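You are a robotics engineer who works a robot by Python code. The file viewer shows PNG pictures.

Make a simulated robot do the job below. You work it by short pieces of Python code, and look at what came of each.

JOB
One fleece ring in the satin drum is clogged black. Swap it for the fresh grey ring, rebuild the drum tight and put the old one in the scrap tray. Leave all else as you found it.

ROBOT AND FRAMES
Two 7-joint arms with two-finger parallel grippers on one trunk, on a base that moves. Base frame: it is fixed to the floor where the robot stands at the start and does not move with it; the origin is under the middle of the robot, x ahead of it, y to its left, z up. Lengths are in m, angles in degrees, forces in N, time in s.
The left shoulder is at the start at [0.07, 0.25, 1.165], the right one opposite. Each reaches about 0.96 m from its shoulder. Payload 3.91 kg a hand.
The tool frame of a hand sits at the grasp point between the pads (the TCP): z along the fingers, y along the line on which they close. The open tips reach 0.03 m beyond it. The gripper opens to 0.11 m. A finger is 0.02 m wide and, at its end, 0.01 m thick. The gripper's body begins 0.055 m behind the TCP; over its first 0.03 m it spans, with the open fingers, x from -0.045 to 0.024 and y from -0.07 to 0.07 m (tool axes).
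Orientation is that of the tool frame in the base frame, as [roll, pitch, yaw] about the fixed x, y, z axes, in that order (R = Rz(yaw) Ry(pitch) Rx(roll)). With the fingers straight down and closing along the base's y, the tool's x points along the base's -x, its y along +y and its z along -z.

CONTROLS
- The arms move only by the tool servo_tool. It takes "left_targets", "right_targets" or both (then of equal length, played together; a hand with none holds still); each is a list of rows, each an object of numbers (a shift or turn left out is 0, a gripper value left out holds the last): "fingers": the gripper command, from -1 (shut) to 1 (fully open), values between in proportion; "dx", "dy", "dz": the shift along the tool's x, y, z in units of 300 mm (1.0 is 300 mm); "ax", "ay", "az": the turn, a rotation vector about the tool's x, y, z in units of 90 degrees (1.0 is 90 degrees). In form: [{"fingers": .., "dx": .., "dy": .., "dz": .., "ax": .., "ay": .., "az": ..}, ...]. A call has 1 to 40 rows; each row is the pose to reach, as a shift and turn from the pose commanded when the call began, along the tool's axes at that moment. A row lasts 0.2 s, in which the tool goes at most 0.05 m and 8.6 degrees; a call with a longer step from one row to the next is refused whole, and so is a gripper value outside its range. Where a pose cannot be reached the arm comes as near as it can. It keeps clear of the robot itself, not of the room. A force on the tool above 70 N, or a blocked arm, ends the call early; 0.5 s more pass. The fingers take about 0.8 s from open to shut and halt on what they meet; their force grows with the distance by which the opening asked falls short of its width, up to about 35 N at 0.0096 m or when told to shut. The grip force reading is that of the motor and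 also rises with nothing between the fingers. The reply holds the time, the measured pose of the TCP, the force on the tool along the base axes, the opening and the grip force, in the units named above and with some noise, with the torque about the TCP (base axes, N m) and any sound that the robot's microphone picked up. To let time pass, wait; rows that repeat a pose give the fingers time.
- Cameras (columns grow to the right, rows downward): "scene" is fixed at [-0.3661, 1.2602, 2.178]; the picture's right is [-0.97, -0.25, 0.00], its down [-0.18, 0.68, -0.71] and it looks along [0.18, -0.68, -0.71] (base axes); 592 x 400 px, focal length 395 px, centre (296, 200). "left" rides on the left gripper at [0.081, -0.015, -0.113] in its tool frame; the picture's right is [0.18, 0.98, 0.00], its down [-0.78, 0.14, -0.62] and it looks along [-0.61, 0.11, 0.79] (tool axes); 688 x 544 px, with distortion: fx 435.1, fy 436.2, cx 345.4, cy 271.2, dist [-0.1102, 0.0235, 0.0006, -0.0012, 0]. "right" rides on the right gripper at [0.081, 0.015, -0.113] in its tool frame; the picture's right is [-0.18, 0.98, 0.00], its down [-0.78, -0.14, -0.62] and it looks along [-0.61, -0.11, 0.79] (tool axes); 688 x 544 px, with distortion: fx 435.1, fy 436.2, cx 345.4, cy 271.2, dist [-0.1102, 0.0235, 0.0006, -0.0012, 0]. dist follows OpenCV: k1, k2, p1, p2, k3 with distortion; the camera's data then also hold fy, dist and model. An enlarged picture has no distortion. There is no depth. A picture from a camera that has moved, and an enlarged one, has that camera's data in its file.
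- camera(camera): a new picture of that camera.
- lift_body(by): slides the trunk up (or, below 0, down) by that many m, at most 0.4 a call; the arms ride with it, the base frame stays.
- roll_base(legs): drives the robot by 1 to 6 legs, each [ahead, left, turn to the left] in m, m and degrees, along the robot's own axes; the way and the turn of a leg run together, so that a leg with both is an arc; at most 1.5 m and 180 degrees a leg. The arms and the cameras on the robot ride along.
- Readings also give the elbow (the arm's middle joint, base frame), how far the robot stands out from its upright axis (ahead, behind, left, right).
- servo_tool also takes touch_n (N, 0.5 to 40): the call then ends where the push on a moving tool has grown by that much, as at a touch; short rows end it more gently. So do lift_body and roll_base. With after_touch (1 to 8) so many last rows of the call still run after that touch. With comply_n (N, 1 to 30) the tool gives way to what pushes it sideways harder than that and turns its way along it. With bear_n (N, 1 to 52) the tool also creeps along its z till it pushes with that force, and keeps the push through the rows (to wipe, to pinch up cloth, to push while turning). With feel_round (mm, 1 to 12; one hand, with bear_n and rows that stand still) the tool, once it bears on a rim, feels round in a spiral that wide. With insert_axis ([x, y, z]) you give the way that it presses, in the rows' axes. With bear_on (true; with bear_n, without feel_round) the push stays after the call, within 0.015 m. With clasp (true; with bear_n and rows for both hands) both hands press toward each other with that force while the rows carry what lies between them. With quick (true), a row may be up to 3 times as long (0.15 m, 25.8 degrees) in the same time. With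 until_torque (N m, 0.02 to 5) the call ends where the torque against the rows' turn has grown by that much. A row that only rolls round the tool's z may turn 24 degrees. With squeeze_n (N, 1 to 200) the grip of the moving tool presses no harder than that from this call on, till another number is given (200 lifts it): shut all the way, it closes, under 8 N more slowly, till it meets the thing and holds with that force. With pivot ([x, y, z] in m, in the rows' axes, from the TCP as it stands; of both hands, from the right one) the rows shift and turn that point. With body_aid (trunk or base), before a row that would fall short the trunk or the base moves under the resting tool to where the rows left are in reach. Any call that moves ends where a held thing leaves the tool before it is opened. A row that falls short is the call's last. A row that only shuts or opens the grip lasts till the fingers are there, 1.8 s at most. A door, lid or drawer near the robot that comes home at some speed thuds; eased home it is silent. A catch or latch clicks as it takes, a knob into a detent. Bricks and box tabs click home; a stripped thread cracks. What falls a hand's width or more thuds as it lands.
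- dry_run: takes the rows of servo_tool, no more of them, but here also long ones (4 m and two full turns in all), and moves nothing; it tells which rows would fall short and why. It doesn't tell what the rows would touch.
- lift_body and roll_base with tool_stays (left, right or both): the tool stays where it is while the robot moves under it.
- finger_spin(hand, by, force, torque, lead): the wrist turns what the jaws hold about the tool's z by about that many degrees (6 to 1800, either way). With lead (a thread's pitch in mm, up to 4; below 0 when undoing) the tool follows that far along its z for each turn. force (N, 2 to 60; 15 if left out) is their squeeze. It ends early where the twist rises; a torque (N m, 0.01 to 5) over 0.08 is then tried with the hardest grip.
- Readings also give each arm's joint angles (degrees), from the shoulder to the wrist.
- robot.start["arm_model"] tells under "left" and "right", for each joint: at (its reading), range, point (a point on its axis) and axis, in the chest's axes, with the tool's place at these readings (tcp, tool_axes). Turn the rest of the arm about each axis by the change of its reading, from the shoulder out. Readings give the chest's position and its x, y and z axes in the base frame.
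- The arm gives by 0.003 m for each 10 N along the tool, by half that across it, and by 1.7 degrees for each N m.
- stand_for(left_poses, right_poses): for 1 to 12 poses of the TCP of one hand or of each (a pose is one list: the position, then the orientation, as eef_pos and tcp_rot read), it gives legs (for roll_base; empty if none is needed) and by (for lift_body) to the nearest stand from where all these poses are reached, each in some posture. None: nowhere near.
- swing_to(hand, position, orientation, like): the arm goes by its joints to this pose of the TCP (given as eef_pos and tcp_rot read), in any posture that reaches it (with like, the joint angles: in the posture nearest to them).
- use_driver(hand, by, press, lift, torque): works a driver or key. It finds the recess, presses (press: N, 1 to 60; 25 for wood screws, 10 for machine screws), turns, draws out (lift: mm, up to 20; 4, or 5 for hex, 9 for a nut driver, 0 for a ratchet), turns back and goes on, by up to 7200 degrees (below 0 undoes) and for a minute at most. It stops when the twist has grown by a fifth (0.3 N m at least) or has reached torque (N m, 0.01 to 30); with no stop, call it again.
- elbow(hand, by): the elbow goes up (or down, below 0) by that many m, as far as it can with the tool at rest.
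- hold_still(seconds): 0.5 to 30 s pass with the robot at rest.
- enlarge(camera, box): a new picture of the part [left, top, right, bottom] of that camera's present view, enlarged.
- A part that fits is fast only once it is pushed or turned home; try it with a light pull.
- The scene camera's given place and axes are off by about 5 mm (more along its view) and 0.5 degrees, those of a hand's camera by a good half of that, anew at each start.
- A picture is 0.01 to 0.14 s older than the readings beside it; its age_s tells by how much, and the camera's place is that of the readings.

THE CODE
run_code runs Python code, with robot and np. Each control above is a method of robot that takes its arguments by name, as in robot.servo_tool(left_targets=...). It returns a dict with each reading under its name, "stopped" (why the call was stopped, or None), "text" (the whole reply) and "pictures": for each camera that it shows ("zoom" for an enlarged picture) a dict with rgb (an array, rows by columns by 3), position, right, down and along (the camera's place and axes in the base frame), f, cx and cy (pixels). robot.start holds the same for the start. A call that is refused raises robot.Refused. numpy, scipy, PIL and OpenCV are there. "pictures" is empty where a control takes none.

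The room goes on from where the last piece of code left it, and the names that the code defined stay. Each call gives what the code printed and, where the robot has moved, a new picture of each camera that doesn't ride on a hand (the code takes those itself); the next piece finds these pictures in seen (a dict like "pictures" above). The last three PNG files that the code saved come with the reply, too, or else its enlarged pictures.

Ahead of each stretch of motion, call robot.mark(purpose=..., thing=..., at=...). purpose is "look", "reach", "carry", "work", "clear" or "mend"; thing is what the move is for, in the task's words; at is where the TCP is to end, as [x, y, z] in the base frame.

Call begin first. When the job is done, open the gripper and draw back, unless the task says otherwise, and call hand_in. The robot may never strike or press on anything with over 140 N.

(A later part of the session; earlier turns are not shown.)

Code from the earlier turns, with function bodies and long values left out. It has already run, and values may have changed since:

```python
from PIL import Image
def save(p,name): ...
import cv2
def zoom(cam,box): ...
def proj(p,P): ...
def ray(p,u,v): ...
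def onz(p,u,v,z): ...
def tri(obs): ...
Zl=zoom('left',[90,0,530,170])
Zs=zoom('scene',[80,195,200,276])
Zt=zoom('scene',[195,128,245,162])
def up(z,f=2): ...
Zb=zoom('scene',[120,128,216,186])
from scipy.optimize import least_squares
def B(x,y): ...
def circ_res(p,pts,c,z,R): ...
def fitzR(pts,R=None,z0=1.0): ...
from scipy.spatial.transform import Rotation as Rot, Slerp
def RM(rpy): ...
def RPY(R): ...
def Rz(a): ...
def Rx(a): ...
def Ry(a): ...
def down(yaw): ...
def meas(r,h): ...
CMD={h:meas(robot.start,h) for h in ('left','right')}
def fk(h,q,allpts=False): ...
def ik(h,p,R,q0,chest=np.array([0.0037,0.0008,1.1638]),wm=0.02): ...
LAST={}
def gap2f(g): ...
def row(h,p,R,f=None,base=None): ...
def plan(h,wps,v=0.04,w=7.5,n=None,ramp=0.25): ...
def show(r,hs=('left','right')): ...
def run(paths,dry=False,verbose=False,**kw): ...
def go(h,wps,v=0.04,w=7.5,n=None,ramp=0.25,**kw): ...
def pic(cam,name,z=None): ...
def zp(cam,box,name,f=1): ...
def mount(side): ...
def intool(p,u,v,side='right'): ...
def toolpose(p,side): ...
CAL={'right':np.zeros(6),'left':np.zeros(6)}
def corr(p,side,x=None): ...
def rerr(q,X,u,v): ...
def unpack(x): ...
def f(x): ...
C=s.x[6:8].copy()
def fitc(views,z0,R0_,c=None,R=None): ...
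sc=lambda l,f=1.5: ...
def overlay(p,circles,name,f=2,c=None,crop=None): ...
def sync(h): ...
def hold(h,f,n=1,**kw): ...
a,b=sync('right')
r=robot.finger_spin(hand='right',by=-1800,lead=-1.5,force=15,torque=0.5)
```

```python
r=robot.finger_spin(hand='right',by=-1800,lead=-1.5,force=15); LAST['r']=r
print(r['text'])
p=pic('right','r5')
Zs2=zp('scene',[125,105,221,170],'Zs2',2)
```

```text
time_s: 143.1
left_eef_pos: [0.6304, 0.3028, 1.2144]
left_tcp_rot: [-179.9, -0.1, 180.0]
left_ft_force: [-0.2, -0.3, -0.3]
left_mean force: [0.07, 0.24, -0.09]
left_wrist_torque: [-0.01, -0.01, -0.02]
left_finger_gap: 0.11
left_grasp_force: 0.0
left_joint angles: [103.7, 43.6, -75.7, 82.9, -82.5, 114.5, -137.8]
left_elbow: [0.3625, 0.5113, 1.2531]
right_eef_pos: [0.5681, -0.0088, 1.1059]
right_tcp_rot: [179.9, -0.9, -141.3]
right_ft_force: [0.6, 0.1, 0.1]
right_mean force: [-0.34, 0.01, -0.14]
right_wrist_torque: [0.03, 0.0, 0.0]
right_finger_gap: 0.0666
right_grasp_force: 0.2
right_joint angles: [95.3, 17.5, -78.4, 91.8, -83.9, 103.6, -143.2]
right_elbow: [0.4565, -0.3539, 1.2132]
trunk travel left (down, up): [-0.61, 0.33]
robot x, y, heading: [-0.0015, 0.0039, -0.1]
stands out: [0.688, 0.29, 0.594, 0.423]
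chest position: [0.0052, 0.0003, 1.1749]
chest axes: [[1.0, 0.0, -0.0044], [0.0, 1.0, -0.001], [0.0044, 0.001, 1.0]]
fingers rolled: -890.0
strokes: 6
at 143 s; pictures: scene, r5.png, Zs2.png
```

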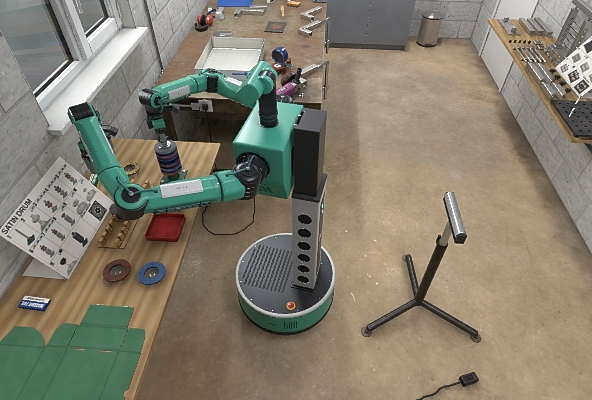

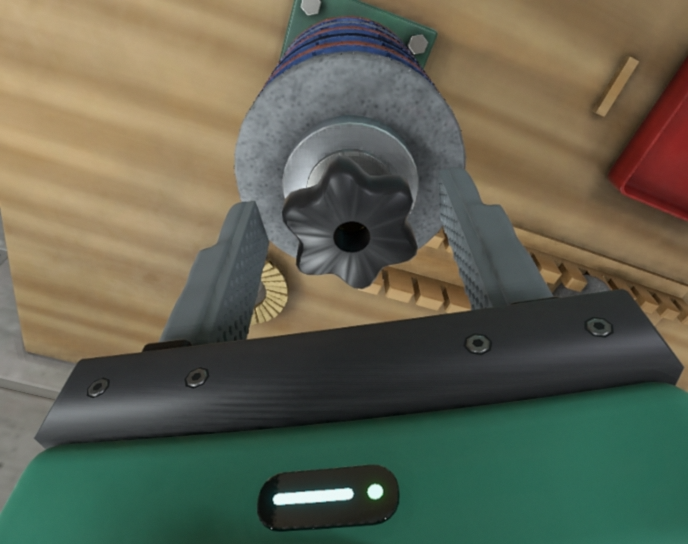

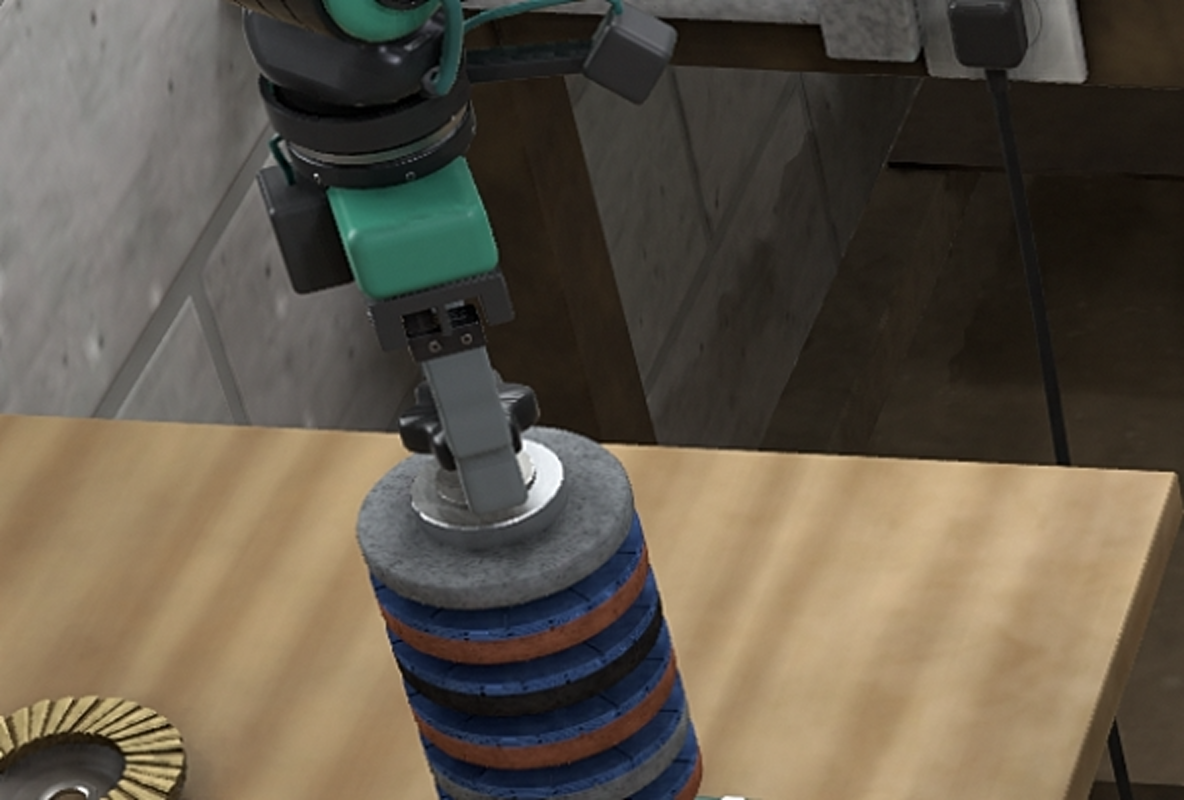

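```python
r=robot.finger_spin(hand='right',by=-1800,lead=-1.5,force=15); LAST['r']=r
print(r['text'])
p=pic('right','r6')
Zs2=zp('scene',[125,105,221,170],'Zs2',2)
```

```text
time_s: 188.2
left_eef_pos: [0.6304, 0.3028, 1.2149]
left_tcp_rot: [-179.9, -0.1, 180.0]
left_ft_force: [0.4, 0.6, 0.8]
left_wrist_torque: [-0.01, 0.0, -0.03]
left_finger_gap: 0.11
left_grasp_force: 0.1
left_joint angles: [103.6, 43.7, -75.7, 83.1, -82.5, 114.4, -137.7]
left_elbow: [0.3632, 0.5117, 1.2517]
right_eef_pos: [0.5686, -0.0092, 1.1127]
right_tcp_rot: [179.6, -0.7, -141.0]
right_ft_force: [-0.8, -0.4, -0.2]
right_wrist_torque: [-0.05, 0.02, 0.01]
right_finger_gap: 0.0431
right_grasp_force: 13.3
right_joint angles: [98.6, 18.0, -82.0, 91.6, -80.9, 100.6, -144.0]
right_elbow: [0.4558, -0.3571, 1.2337]
trunk travel left (down, up): [-0.61, 0.33]
robot x, y, heading: [-0.0015, 0.0039, -0.1]
stands out: [0.688, 0.29, 0.594, 0.424]
chest position: [0.0046, -0.0001, 1.175]
chest axes: [[1.0, -0.0001, -0.0045], [0.0001, 1.0, -0.001], [0.0045, 0.001, 1.0]]
fingers rolled: -540.0
strokes: 4
stopped: it has come off its thread and is still held
at 188 s; pictures: scene, r6.png, Zs2.png
```

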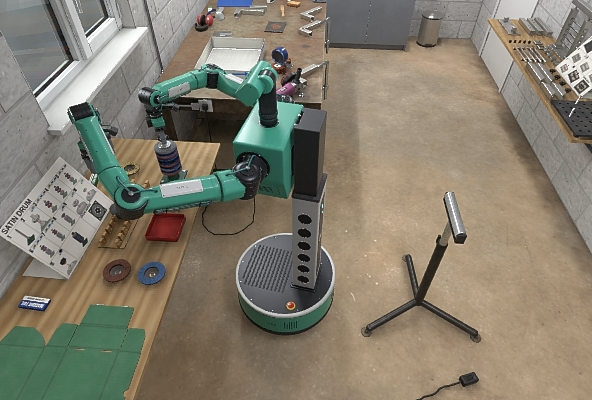

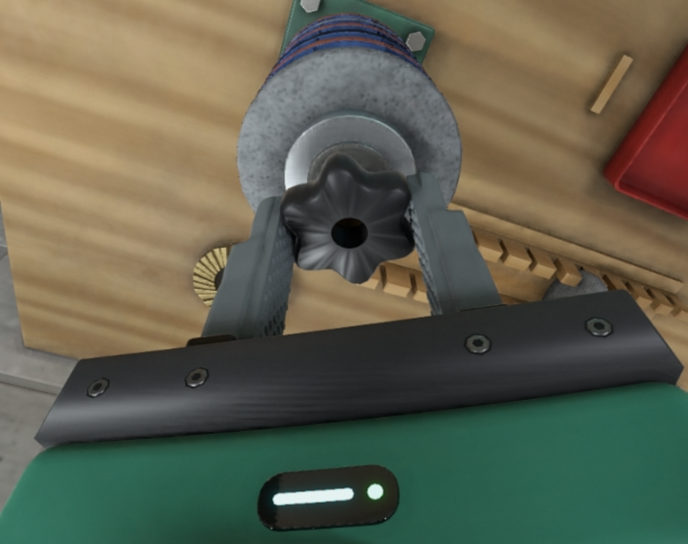

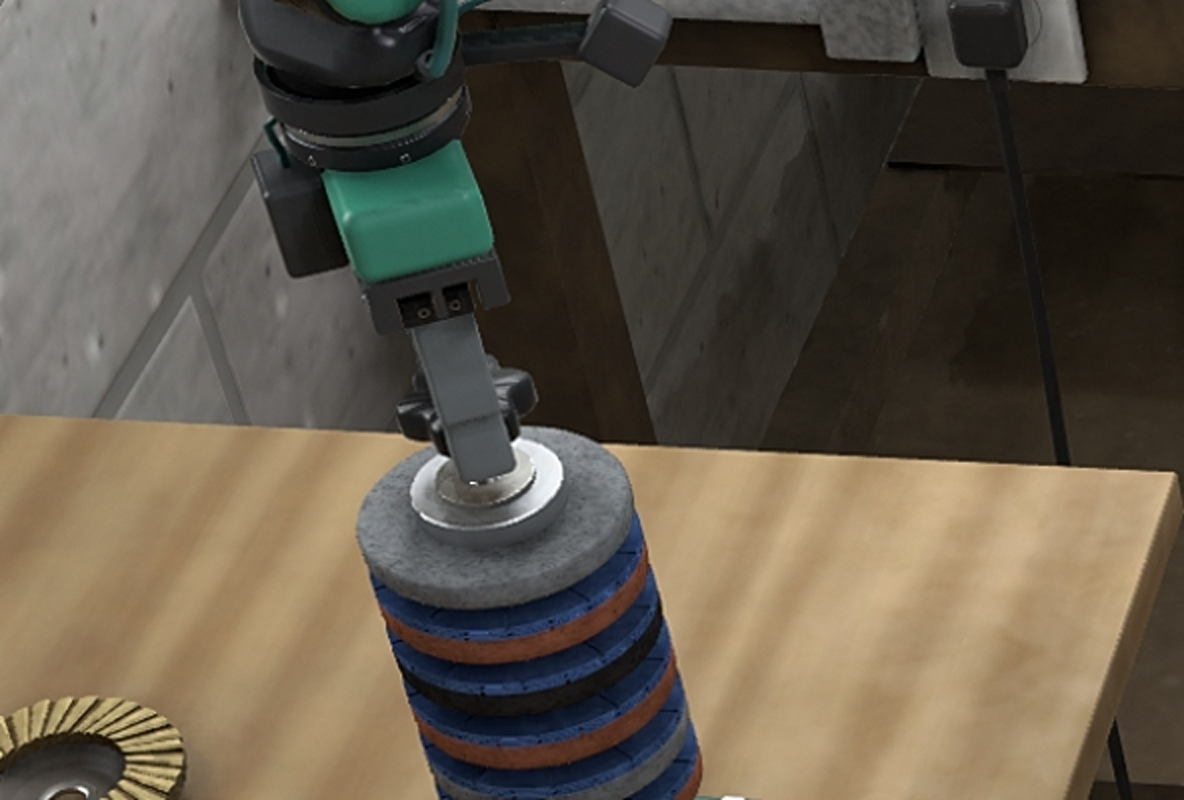

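```python
a,b=sync('right'); m=meas(r,'right'); print(a,RPY(b))
CMD['right']=((a+m[0])/2,Rot.from_matrix(np.array([b,m[1]])).mean().as_matrix())
KN=np.array([0.56,-0.19])
robot.mark(purpose='carry',thing='star knob of the satin drum',at=[KN[0],KN[1],0.886])
wp=[([C[0],C[1]-0.004,1.135],down(37)),([0.564,-0.11,1.135],down(22)),([KN[0],KN[1]+0.008,1.05],down(5)),([KN[0],KN[1],0.895],down(0))]
go('right',wp,dry=True)
r=go('right',wp)
r=go('right',[([KN[0],KN[1],0.882],down(0))],v=0.002,ramp=0,touch_n=2.5)
p=pic('right','r7')
Zs2=zp('scene',[125,115,221,180],'Zs2',2)
```

```text
[ 0.5692 -0.0069  1.1118] [ 179.6235   -0.8074 -140.9236]
every row is in reach
t 191.1 stopped: None
  right [ 0.5608 -0.1922  0.8966] [-179.8, 0.4, -179.8] err mm [ 0.8 -2.2  1.6] F [-0.5, -0.3, -0.3] T [-0.01, -0.03, -0.03] gap 0.0431 grip 34.0 q [81.3, 43.5, -91.6, 106.0, -98.8, 84.2, -117.1]
time_s: 193.2
left_eef_pos: [0.6292, 0.302, 1.2154]
left_tcp_rot: [-180.0, -0.1, 180.0]
left_ft_force: [-0.6, -0.3, 0.6]
left_wrist_torque: [0.02, 0.01, 0.01]
left_finger_gap: 0.11
left_grasp_force: 0.1
left_joint angles: [103.7, 43.6, -75.7, 82.9, -82.5, 114.5, -137.8]
left_elbow: [0.3631, 0.511, 1.2521]
right_eef_pos: [0.5606, -0.1893, 0.8851]
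right_tcp_rot: [-180.0, 0.3, -179.8]
right_ft_force: [0.7, 0.2, 0.0]
right_wrist_torque: [-0.01, -0.01, 0.01]
right_finger_gap: 0.0431
right_grasp_force: 33.9
right_joint angles: [80.3, 43.1, -92.0, 105.5, -99.7, 83.4, -117.1]
right_elbow: [0.372, -0.5075, 1.1231]
right joints allow a turn about the tool's z of: [290.0, -50.0]
trunk travel left (down, up): [-0.61, 0.33]
robot x, y, heading: [-0.0015, 0.0039, -0.1]
stands out: [0.688, 0.29, 0.593, 0.58]
chest position: [0.005, -0.0003, 1.1737]
chest axes: [[1.0, 0.0, -0.0042], [0.0, 1.0, -0.0002], [0.0042, 0.0002, 1.0]]
stopped in row 7 (right hand): the force on the tool changed by as much as was asked; the commanded pose now lies on the row's line, as far along as the tool got
at 193 s; pictures: scene, r7.png, Zs2.png
```

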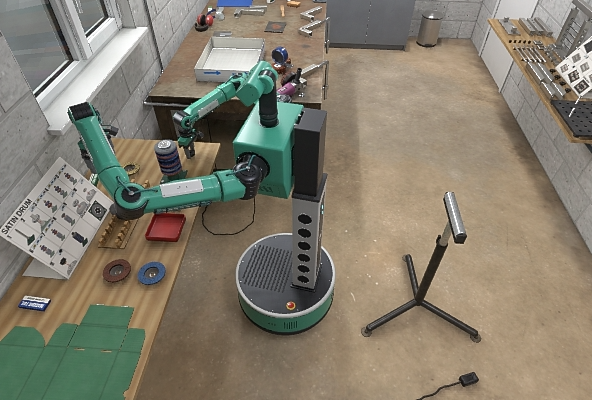

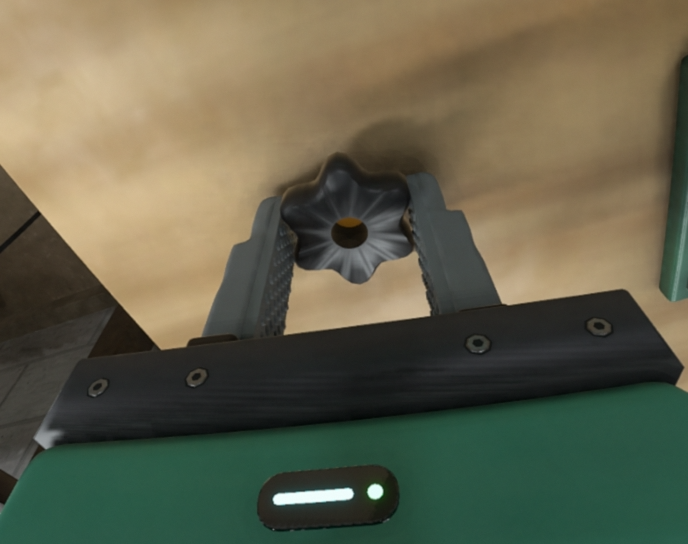

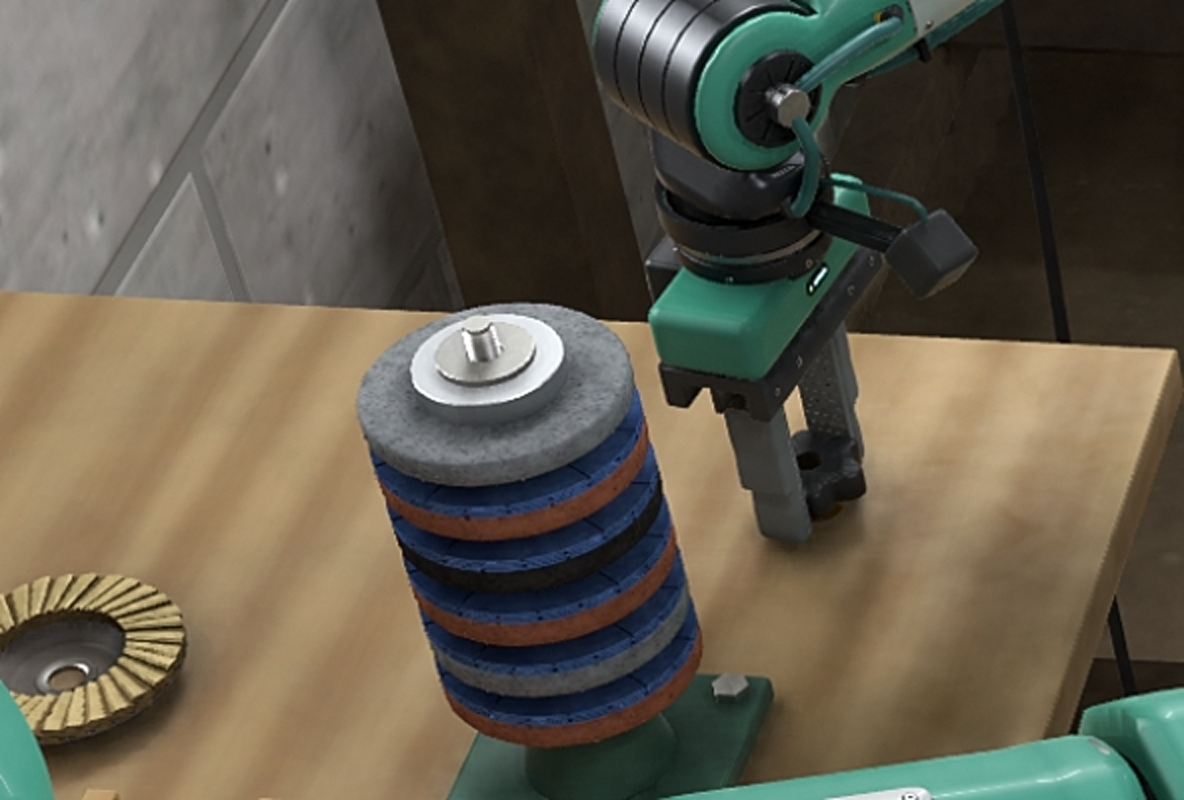

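```python
a,b=sync('right'); print(a); KNZ=(a[2]+r['right_eef_pos'][2])/2
CMD['right']=(np.array([KN[0],KN[1],KNZ]),down(0))
def corrS(p,x=None):
    x=CAL['scene'] if x is None else x
    q=dict(p); Rw=Rot.from_rotvec(x[3:]).as_matrix()@np.stack([p['right'],p['down'],p['along']],1)
    q['position']=p['position']+x[:3]; q['right'],q['down'],q['along']=Rw.T; return q
X=unpack(np.array([0,0,0,0,0,0,0.5682,-0.0085,0.8663,0.0831,9.654,1.0858,0.4544,-0.3305,0.8488]))
so=[(Zb,B(823,977),X['A']),(Zb,B(291,1233),X['C']),(Zb,B(302,203),X['K']),(Zt,(301,182),X['T']),(Zs,(218,264),onz(Zl,643,50,0.854)),(Zs,(89,255),onz(Zl,608,224,0.854))]
wt=[1,1,1,0.5,0.25,0.25]
def f(x):
    o=[]
    for (p,uv,P),w in zip(so,wt): o+=list(rerr(corrS(p,x),P,*uv)/0.0003*w)
    return np.r_[o,x[:3]/0.007,x[3:]/0.01]
s=least_squares(f,np.zeros(6),x_scale=0.001); CAL['scene']=s.x; print(s.x,np.round(s.fun,1))
def szoom(box,n=5):
    zs=[zoom('scene',box) for i in range(n)]; z=dict(zs[0]); z['rgb']=np.mean([np.asarray(k['rgb'],float) for k in zs],0).astype(np.uint8); return corrS(z)
S1=szoom([120,122,216,187])
def overlay(p,circles,name,f=2,c=None,crop=None,n=90):
    im=up(p,f).copy(); th=np.linspace(0,2*np.pi,n); c=C if c is None else c
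    for z,R,col in circles:
        uv=(proj(p,np.c_[c[0]+R*np.cos(th),c[1]+R*np.sin(th),np.full(n,z)])+0.5)*f-0.5
        for a in uv: cv2.circle(im,(int(round(a[0])),int(round(a[1]))),1,col,-1)
    if crop: im=im[crop[1]:crop[3],crop[0]:crop[2]]
    Image.fromarray(im).save(name)
overlay(S1,[(1.072,0.005,(255,0,0)),(1.058,0.0275,(255,0,0)),(1.048,0.05,(255,0,0)),(1.023,0.05,(0,255,0)),(0.998,0.05,(255,255,0)),(0.973,0.05,(0,255,0))],'ov.png',f=5,crop=(1000,400,1950,1750))
```

```text
[ 0.5613 -0.1908  0.8841]
[-0.0002 -0.0009 -0.0115  0.0029  0.0044 -0.0067] [ 0.2 -0.4  0.6 -1.   0.4  1.4 -1.2 -0.3 -1.3  0.  -1.   0.7 -0.  -0.1
 -1.6  0.3  0.4 -0.7]
at 193 s; pictures: ov.png
```

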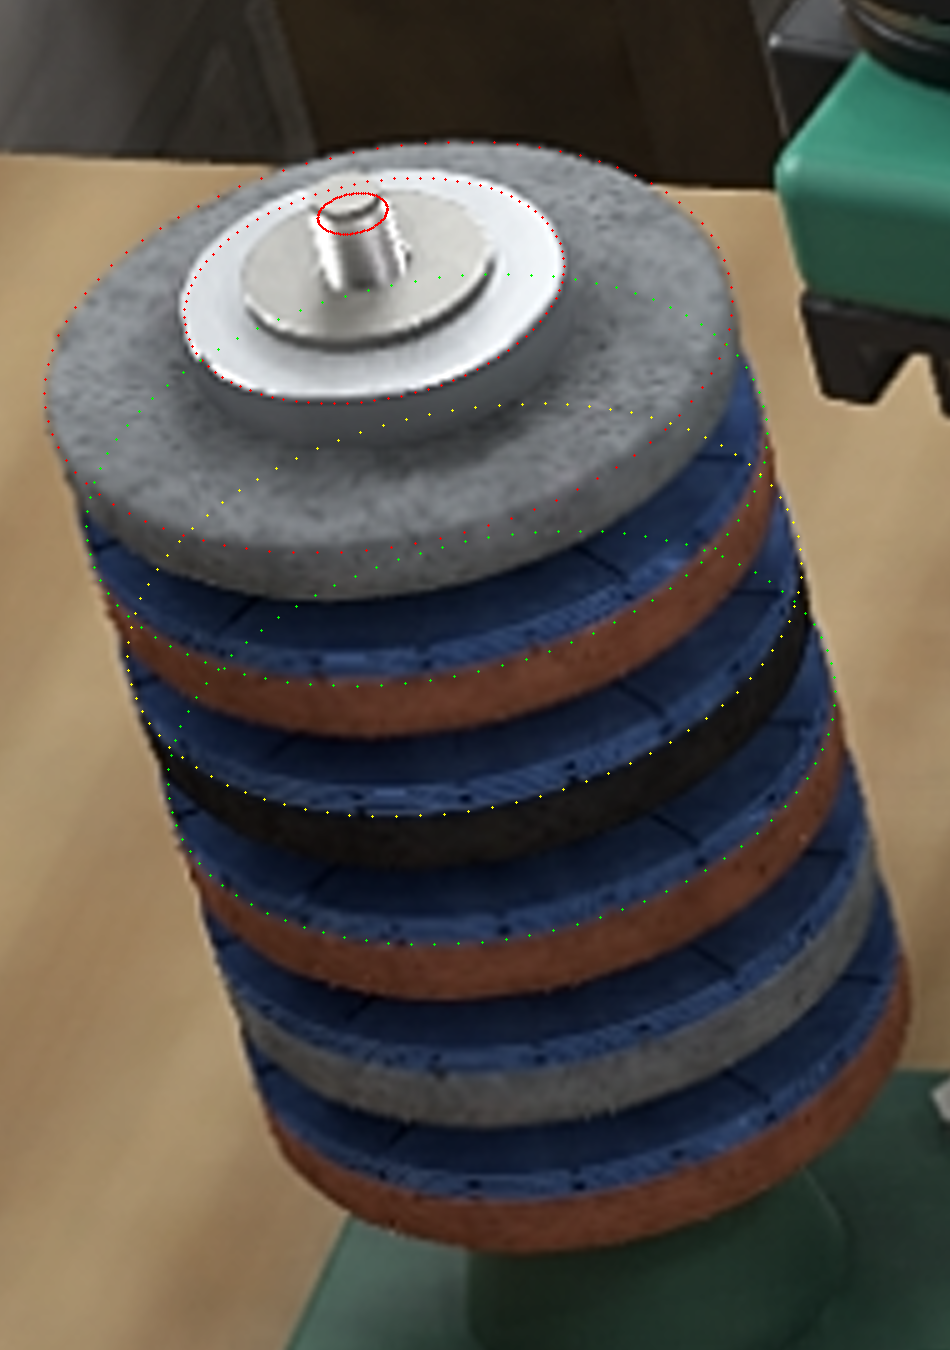

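```python
robot.mark(purpose='clear',thing='star knob of the satin drum',at=[KN[0],KN[1],0.93])
r=hold('right',gap2f(0.065))
PSI=-52
robot.mark(purpose='reach',thing='rings above the clogged ring',at=[C[0],C[1],1.028])
wp=[([KN[0],KN[1],0.93],down(0),gap2f(0.075)),([KN[0],KN[1]+0.01,1.06],down(-14),1.0),([0.565,-0.10,1.125],down(-35),1.0),([C[0],C[1]-0.012,1.12],down(PSI+2),1.0),([C[0],C[1],1.095],down(PSI),1.0)]
go('right',wp,dry=True)
r=go('right',wp)
p=pic('right','r8')
D1=zp('right',[190,20,510,300],'D1',1.5)
a,b=sync('right'); print(a,RPY(b))
```

```text
t 193.7 stopped: None
  right [ 0.5607 -0.1895  0.8852] [-180.0, 0.2, -179.8] err mm [0.7 0.5 0.6] F [0.5, 0.6, -0.1] T [-0.02, 0.0, -0.03] gap 0.0654 grip 0.1 q [80.3, 43.1, -92.0, 105.5, -99.6, 83.4, -117.1]
every row is in reach
t 197.0 stopped: None
  right [ 0.5691 -0.0076  1.0962] [179.9, -0.1, 128.3] err mm [0.9 0.9 1.2] F [0.3, -0.2, 0.4] T [0.02, -0.01, -0.04] gap 0.1098 grip 0.1 q [98.7, 18.7, -84.7, 92.9, -81.4, 97.3, -53.2]
[ 0.57   -0.0079  1.0953] [179.9557  -0.1132 128.3499]
at 197 s; pictures: scene, r8.png, D1.png
```

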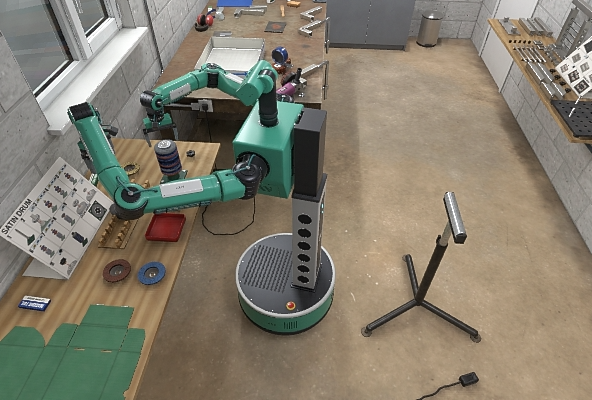

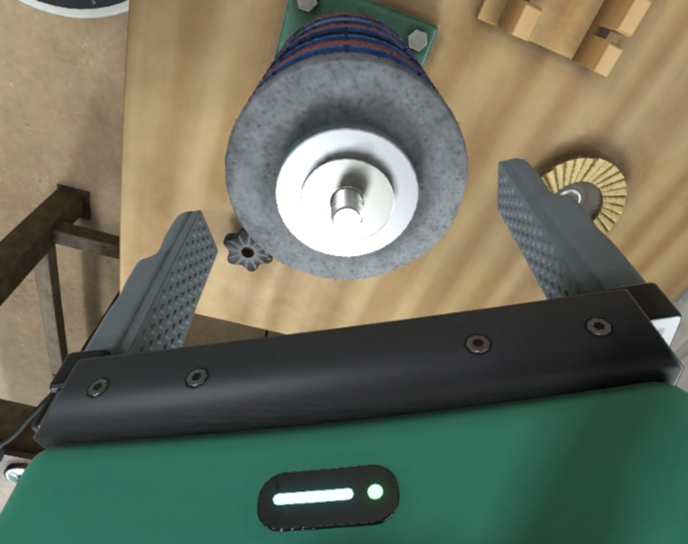

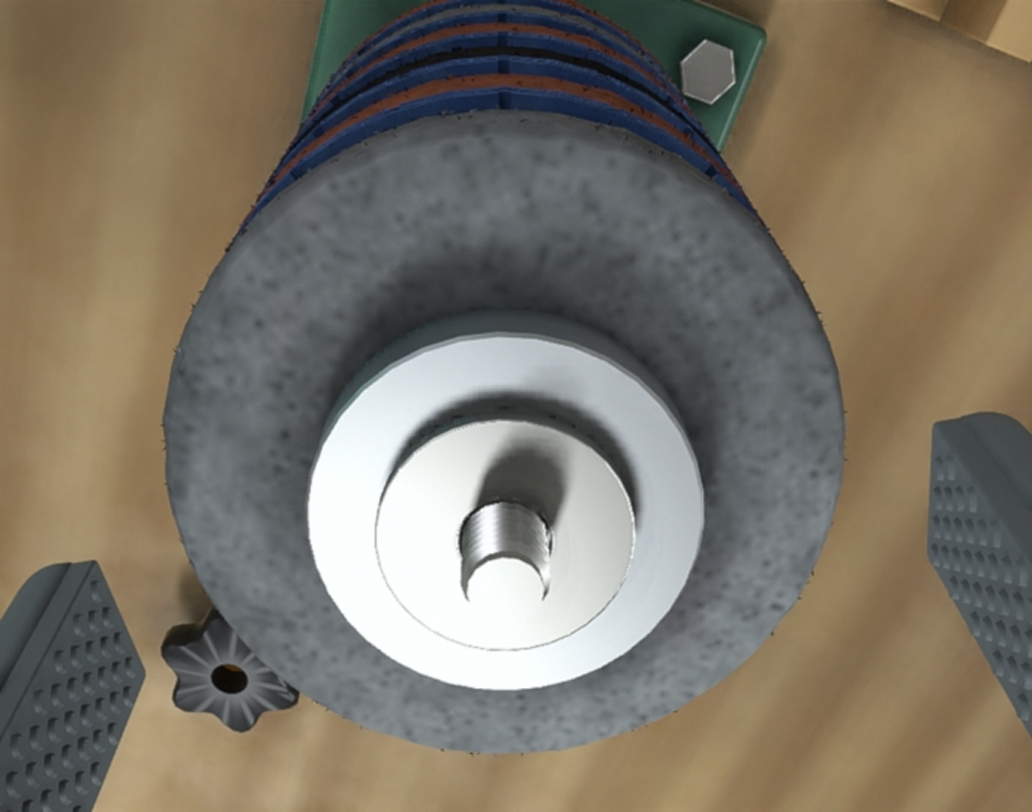

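```python
def tcam(p,side):
    x=CAL[side]; t,Rm=mount(side); q=dict(p); q['position']=t+x[:3]; q['right'],q['down'],q['along']=(Rot.from_rotvec(x[3:]).as_matrix()@Rm).T; return q
def fitcirc(q,pts,R=None,z=None,z0=0.03):
    def f(x):
        zz=z if z is not None else x[2]; RR=R if R is not None else x[2]
        return [np.linalg.norm(onz(q,u,v,zz)[:2]-x[:2])-RR for u,v in pts]
    s=least_squares(f,[0,0,z0],x_scale=0.001); return s.x,np.round(s.fun*1000,2)
q=tcam(D1,'right')
fl=sc([(308,510),(325,425),(400,358),(500,333),(600,355),(680,420),(704,510),(680,600),(610,665),(510,690),(410,668),(335,600)])
print(fitcirc(q,fl,R=0.0275), fitcirc(q,fl,R=0.028))
ws=sc([(376,535),(410,458),(500,419),(595,452),(635,535),(600,615),(505,651),(410,615)])
print(fitcirc(q,ws,R=0.017))
gr=sc([(163,430),(185,560),(270,680),(400,741),(530,753),(680,710),(800,595),(845,430)])
print(fitcirc(q,gr,R=0.05,z0=0.05))
print('knob on bench',onz(corr(D1,'right'),230/1.5,678/1.5,0.875))
S2=szoom([120,112,216,177])
def overlay_tips(p,h,pt,Rt,gap,name,f=4,crop=None,circles=()):
    im=up(p,f).copy()
    for sy in (-1,1):
        P=[pt+Rt@np.array([sx*0.0097,sy*(gap/2+t),0.03]) for sx,t in [(-1,0),(1,0),(1,0.008),(-1,0.008)]]
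        uv=(proj(p,np.array(P))+0.5)*f-0.5
        for a in uv: cv2.circle(im,(int(round(a[0])),int(round(a[1]))),2,(255,0,255),-1)
    th=np.linspace(0,2*np.pi,90)
    for z,R,col in circles:
        uv=(proj(p,np.c_[C[0]+R*np.cos(th),C[1]+R*np.sin(th),np.full(90,z)])+0.5)*f-0.5
        for a in uv: cv2.circle(im,(int(round(a[0])),int(round(a[1]))),1,col,-1)
    if crop: im=im[crop[1]:crop[3],crop[0]:crop[2]]
    Image.fromarray(im).save(name)
overlay_tips(S2,'right',*CMD['right'],0.11,'ov.png',f=4,crop=(600,100,1700,1300))
```

```text
(array([ 0.0015, -0.0005,  0.0357]), array([-0.24,  0.66,  0.15, -0.17, -0.31,  0.14, -0.24,  0.16,  0.25,
        0.  , -0.07, -0.36])) (array([ 0.    , -0.0007,  0.0384]), array([-0.24,  0.67,  0.15, -0.17, -0.32,  0.14, -0.25,  0.16,  0.26,
        0.  , -0.07, -0.37]))
(array([ 0.0043, -0.0001,  0.0266]), array([-0.09, -0.05,  0.16, -0.06, -0.08,  0.05, -0.01,  0.06]))
(array([-0.0002, -0.0013,  0.0495]), array([-0.45, -0.04,  0.99, -0.28, -0.5 ,  0.05,  0.03,  0.16]))
knob on bench [ 0.5612 -0.1872  0.875 ]
at 197 s; pictures: ov.png
```

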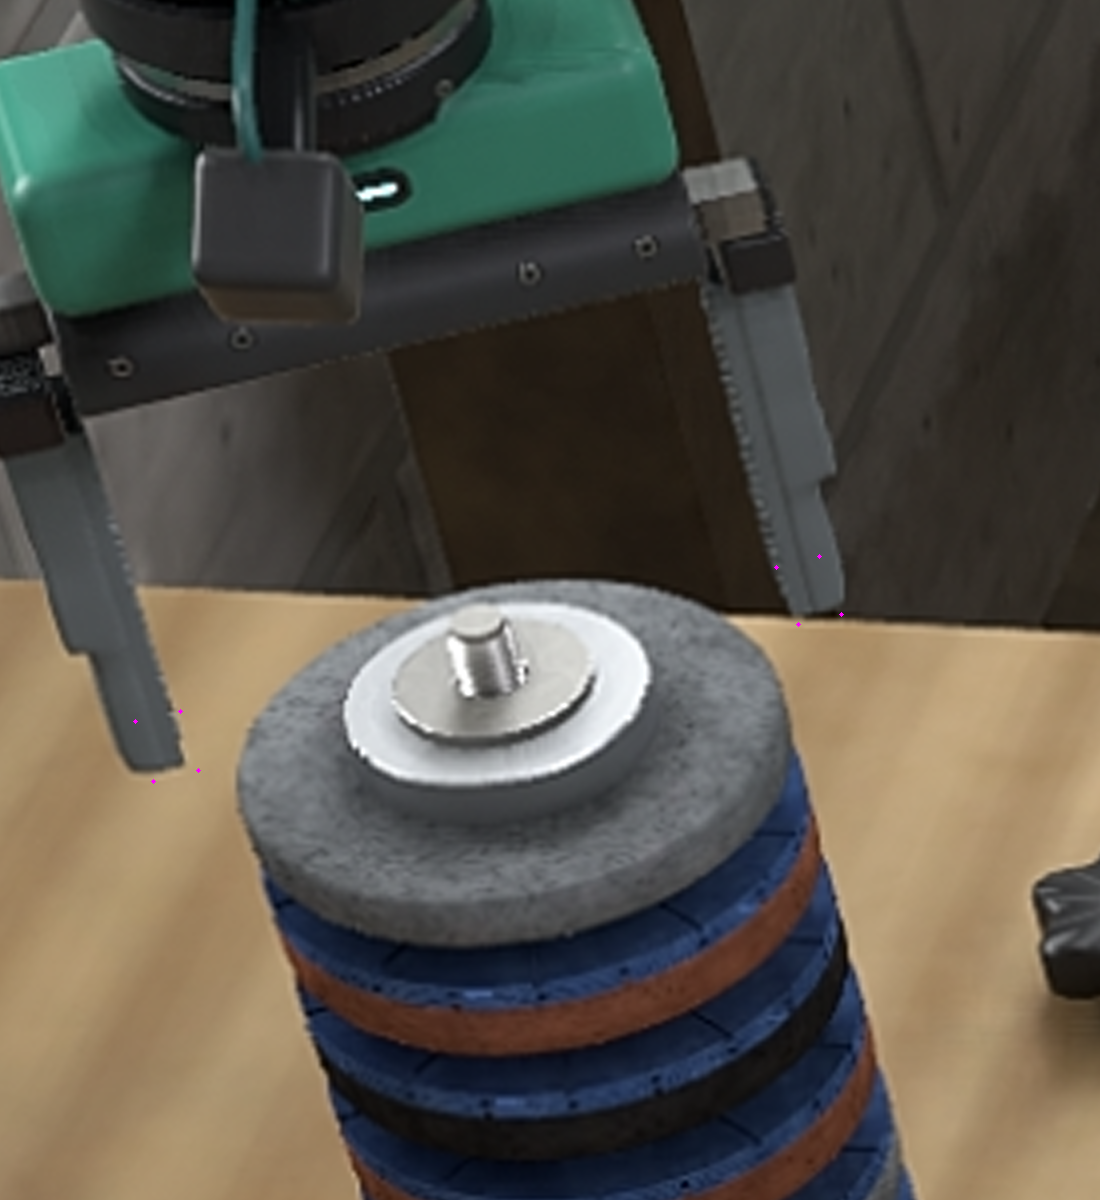

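```python
p0,Rr=CMD['right']
PG=p0+Rr@np.array([0,-0.0008,0.0675]); print(PG)
r=go('right',[(PG,Rr)],v=0.01,touch_n=6)
S3=szoom([120,112,216,177])
overlay_tips(S3,'right',*CMD['right'],0.11,'ov.png',f=4,crop=(600,300,1700,1500),circles=[(0.998,0.05,(255,255,0)),(1.003,0.05,(255,255,0))])
p=pic('right','r9')
a,b=sync('right'); print(a,RPY(b))
```

```text
[ 0.5676 -0.009   1.0275]
t 200.3 stopped: None
  right [ 0.5679 -0.0107  1.0268] [179.9, -0.1, 128.3] err mm [ 0.3 -1.7 -0.7] F [0.3, 0.3, -0.5] T [0.03, -0.01, -0.02] gap 0.1098 grip 0.0 q [93.4, 19.6, -88.0, 95.2, -86.7, 92.6, -52.6]
[ 0.5689 -0.0104  1.027 ] [179.9121  -0.1565 128.3047]
at 200 s; pictures: scene, ov.png, r9.png
```

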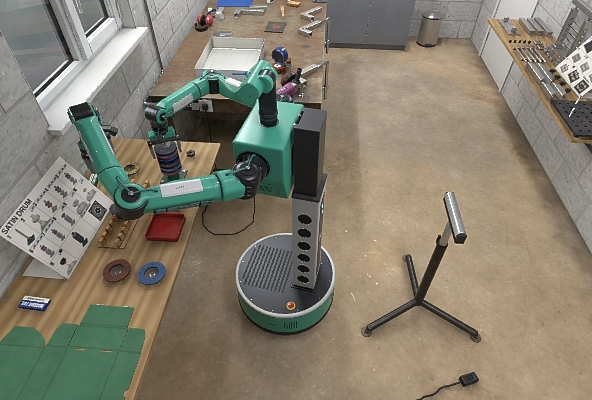

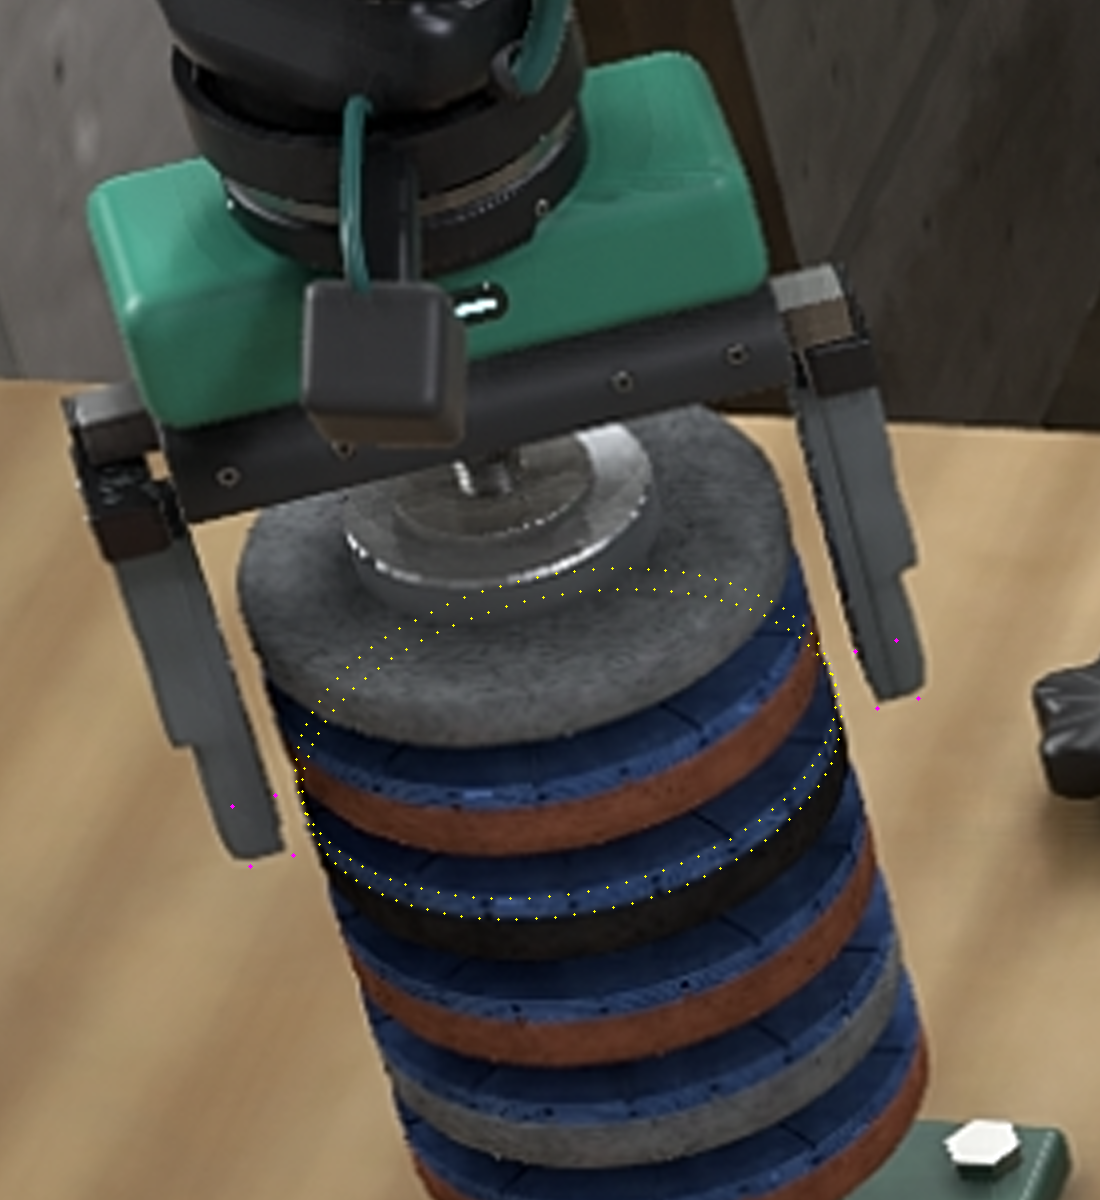

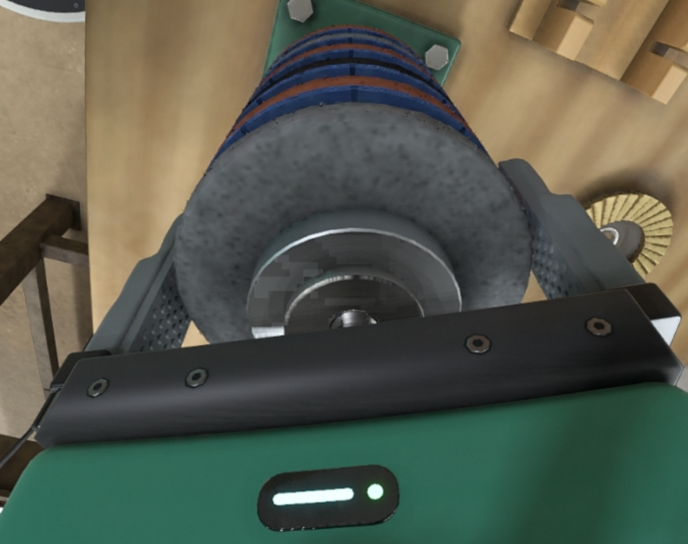

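```python
D2=zp('right',[165,20,545,350],'D2',1.5)
overlay(tcam(D2,'right'),[(-0.0291,0.028,(255,0,0)),(-0.0191,0.028,(255,0,0)),(-0.0181,0.05,(0,255,0)),(0.0059,0.05,(255,255,0)),(0.0309,0.05,(255,255,0))],'ov.png',f=2,c=np.zeros(2),n=200)
```

```text
at 200 s; pictures: D2.png, ov.png
```

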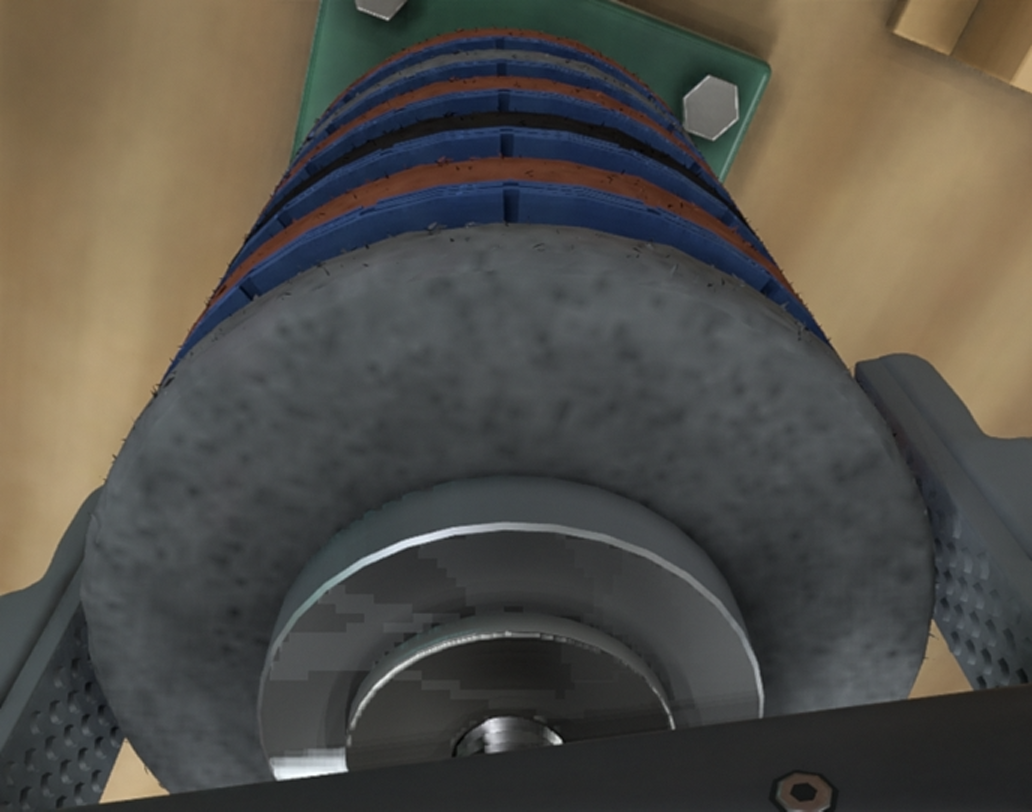

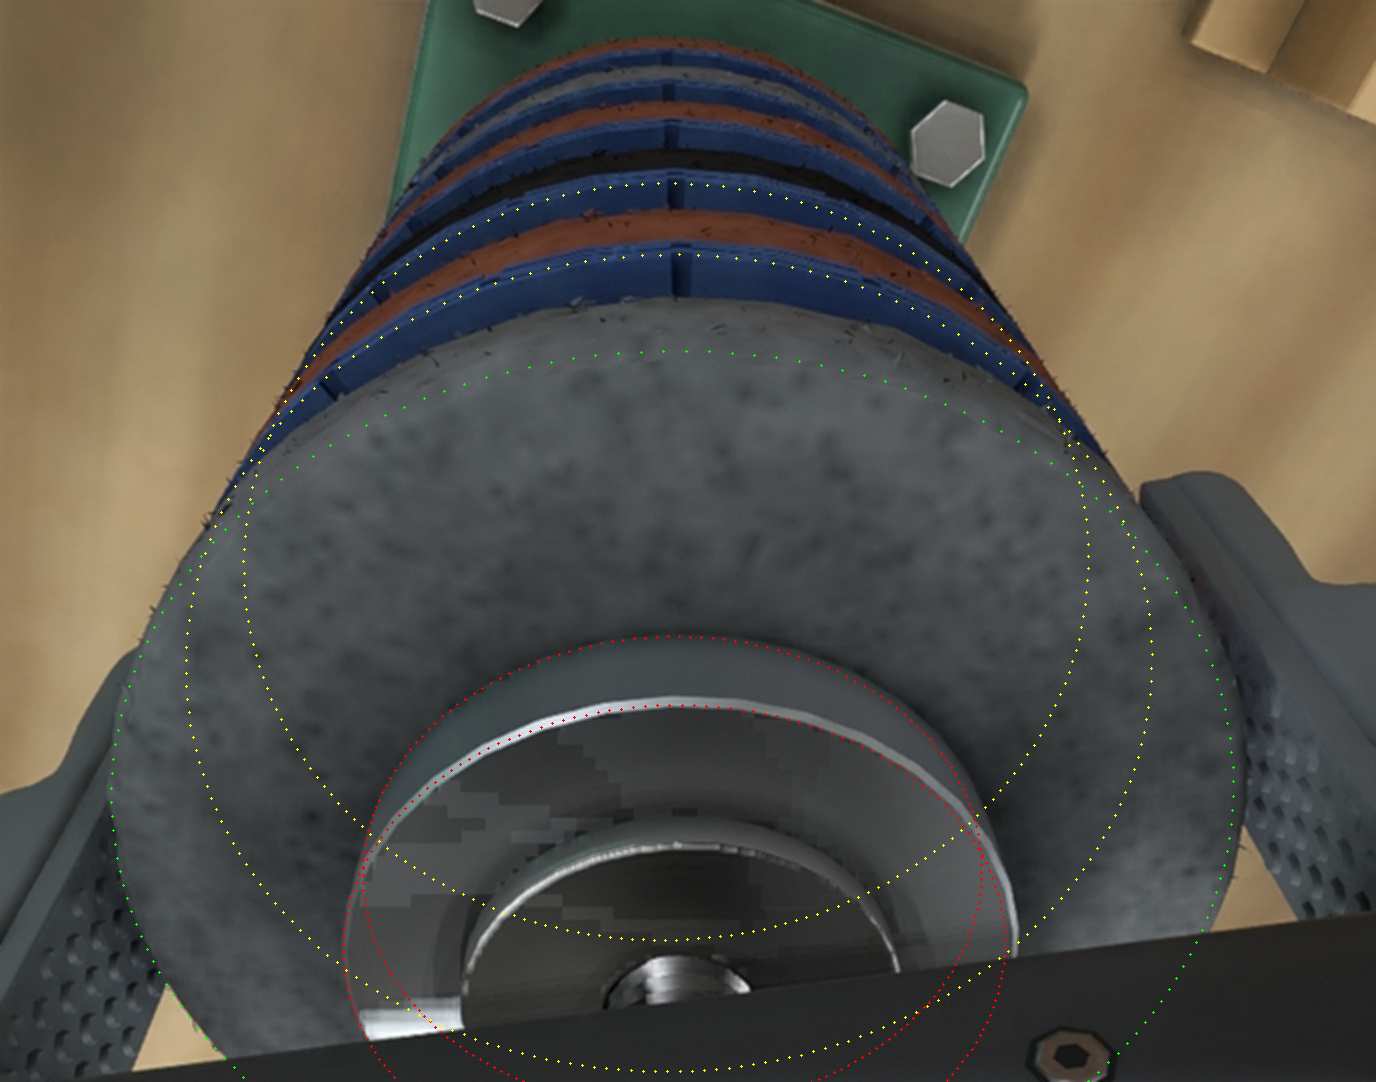

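```python
PG=CMD['right'][0]+Rr@np.array([0.0004,0.0005,0.0])
r=run({'right':[(PG,Rr,gap2f(0.105))]})
r=hold('right',-1)
D3=zp('right',[165,20,545,350],'D3',1)
robot.mark(purpose='carry',thing='rings above the clogged ring',at=[0.53,-0.22,1.125])
r=go('right',[(PG+[0,0,0.012],Rr)],v=0.004,touch_n=10)
S4=szoom([120,112,216,177])
Image.fromarray(up(S4,4)[300:1500,600:1700]).save('ov.png')
D4=zp('right',[165,20,545,350],'D4',1)
```

```text
t 200.9 stopped: None
  right [ 0.5684 -0.0088  1.028 ] [180.0, -0.1, 127.8] err mm [ 0.7 -0.4  0.5] F [0.7, -0.8, 0.1] T [-0.02, 0.02, 0.02] gap 0.1049 grip 0.0 q [93.4, 19.4, -88.0, 95.0, -86.6, 92.6, -52.1]
t 201.9 stopped: None
  right [ 0.5679 -0.0099  1.0274] [179.7, -0.1, 127.8] err mm [ 0.2 -1.5 -0.1] F [1.1, 1.2, 1.6] T [0.03, -0.08, 0.04] gap 0.1001 grip 34.9 q [93.5, 19.5, -88.0, 95.3, -86.9, 92.5, -51.9]
t 203.4 stopped: None
  right [ 0.5675 -0.0086  1.04  ] [179.9, 0.0, 127.8] err mm [-0.2 -0.2  0.5] F [0.0, -2.1, -4.0] T [0.04, 0.01, -0.01] gap 0.1001 grip 35.3 q [94.3, 19.2, -87.4, 94.9, -86.0, 93.4, -51.9]
at 204 s; pictures: scene, D3.png, ov.png, D4.png
```

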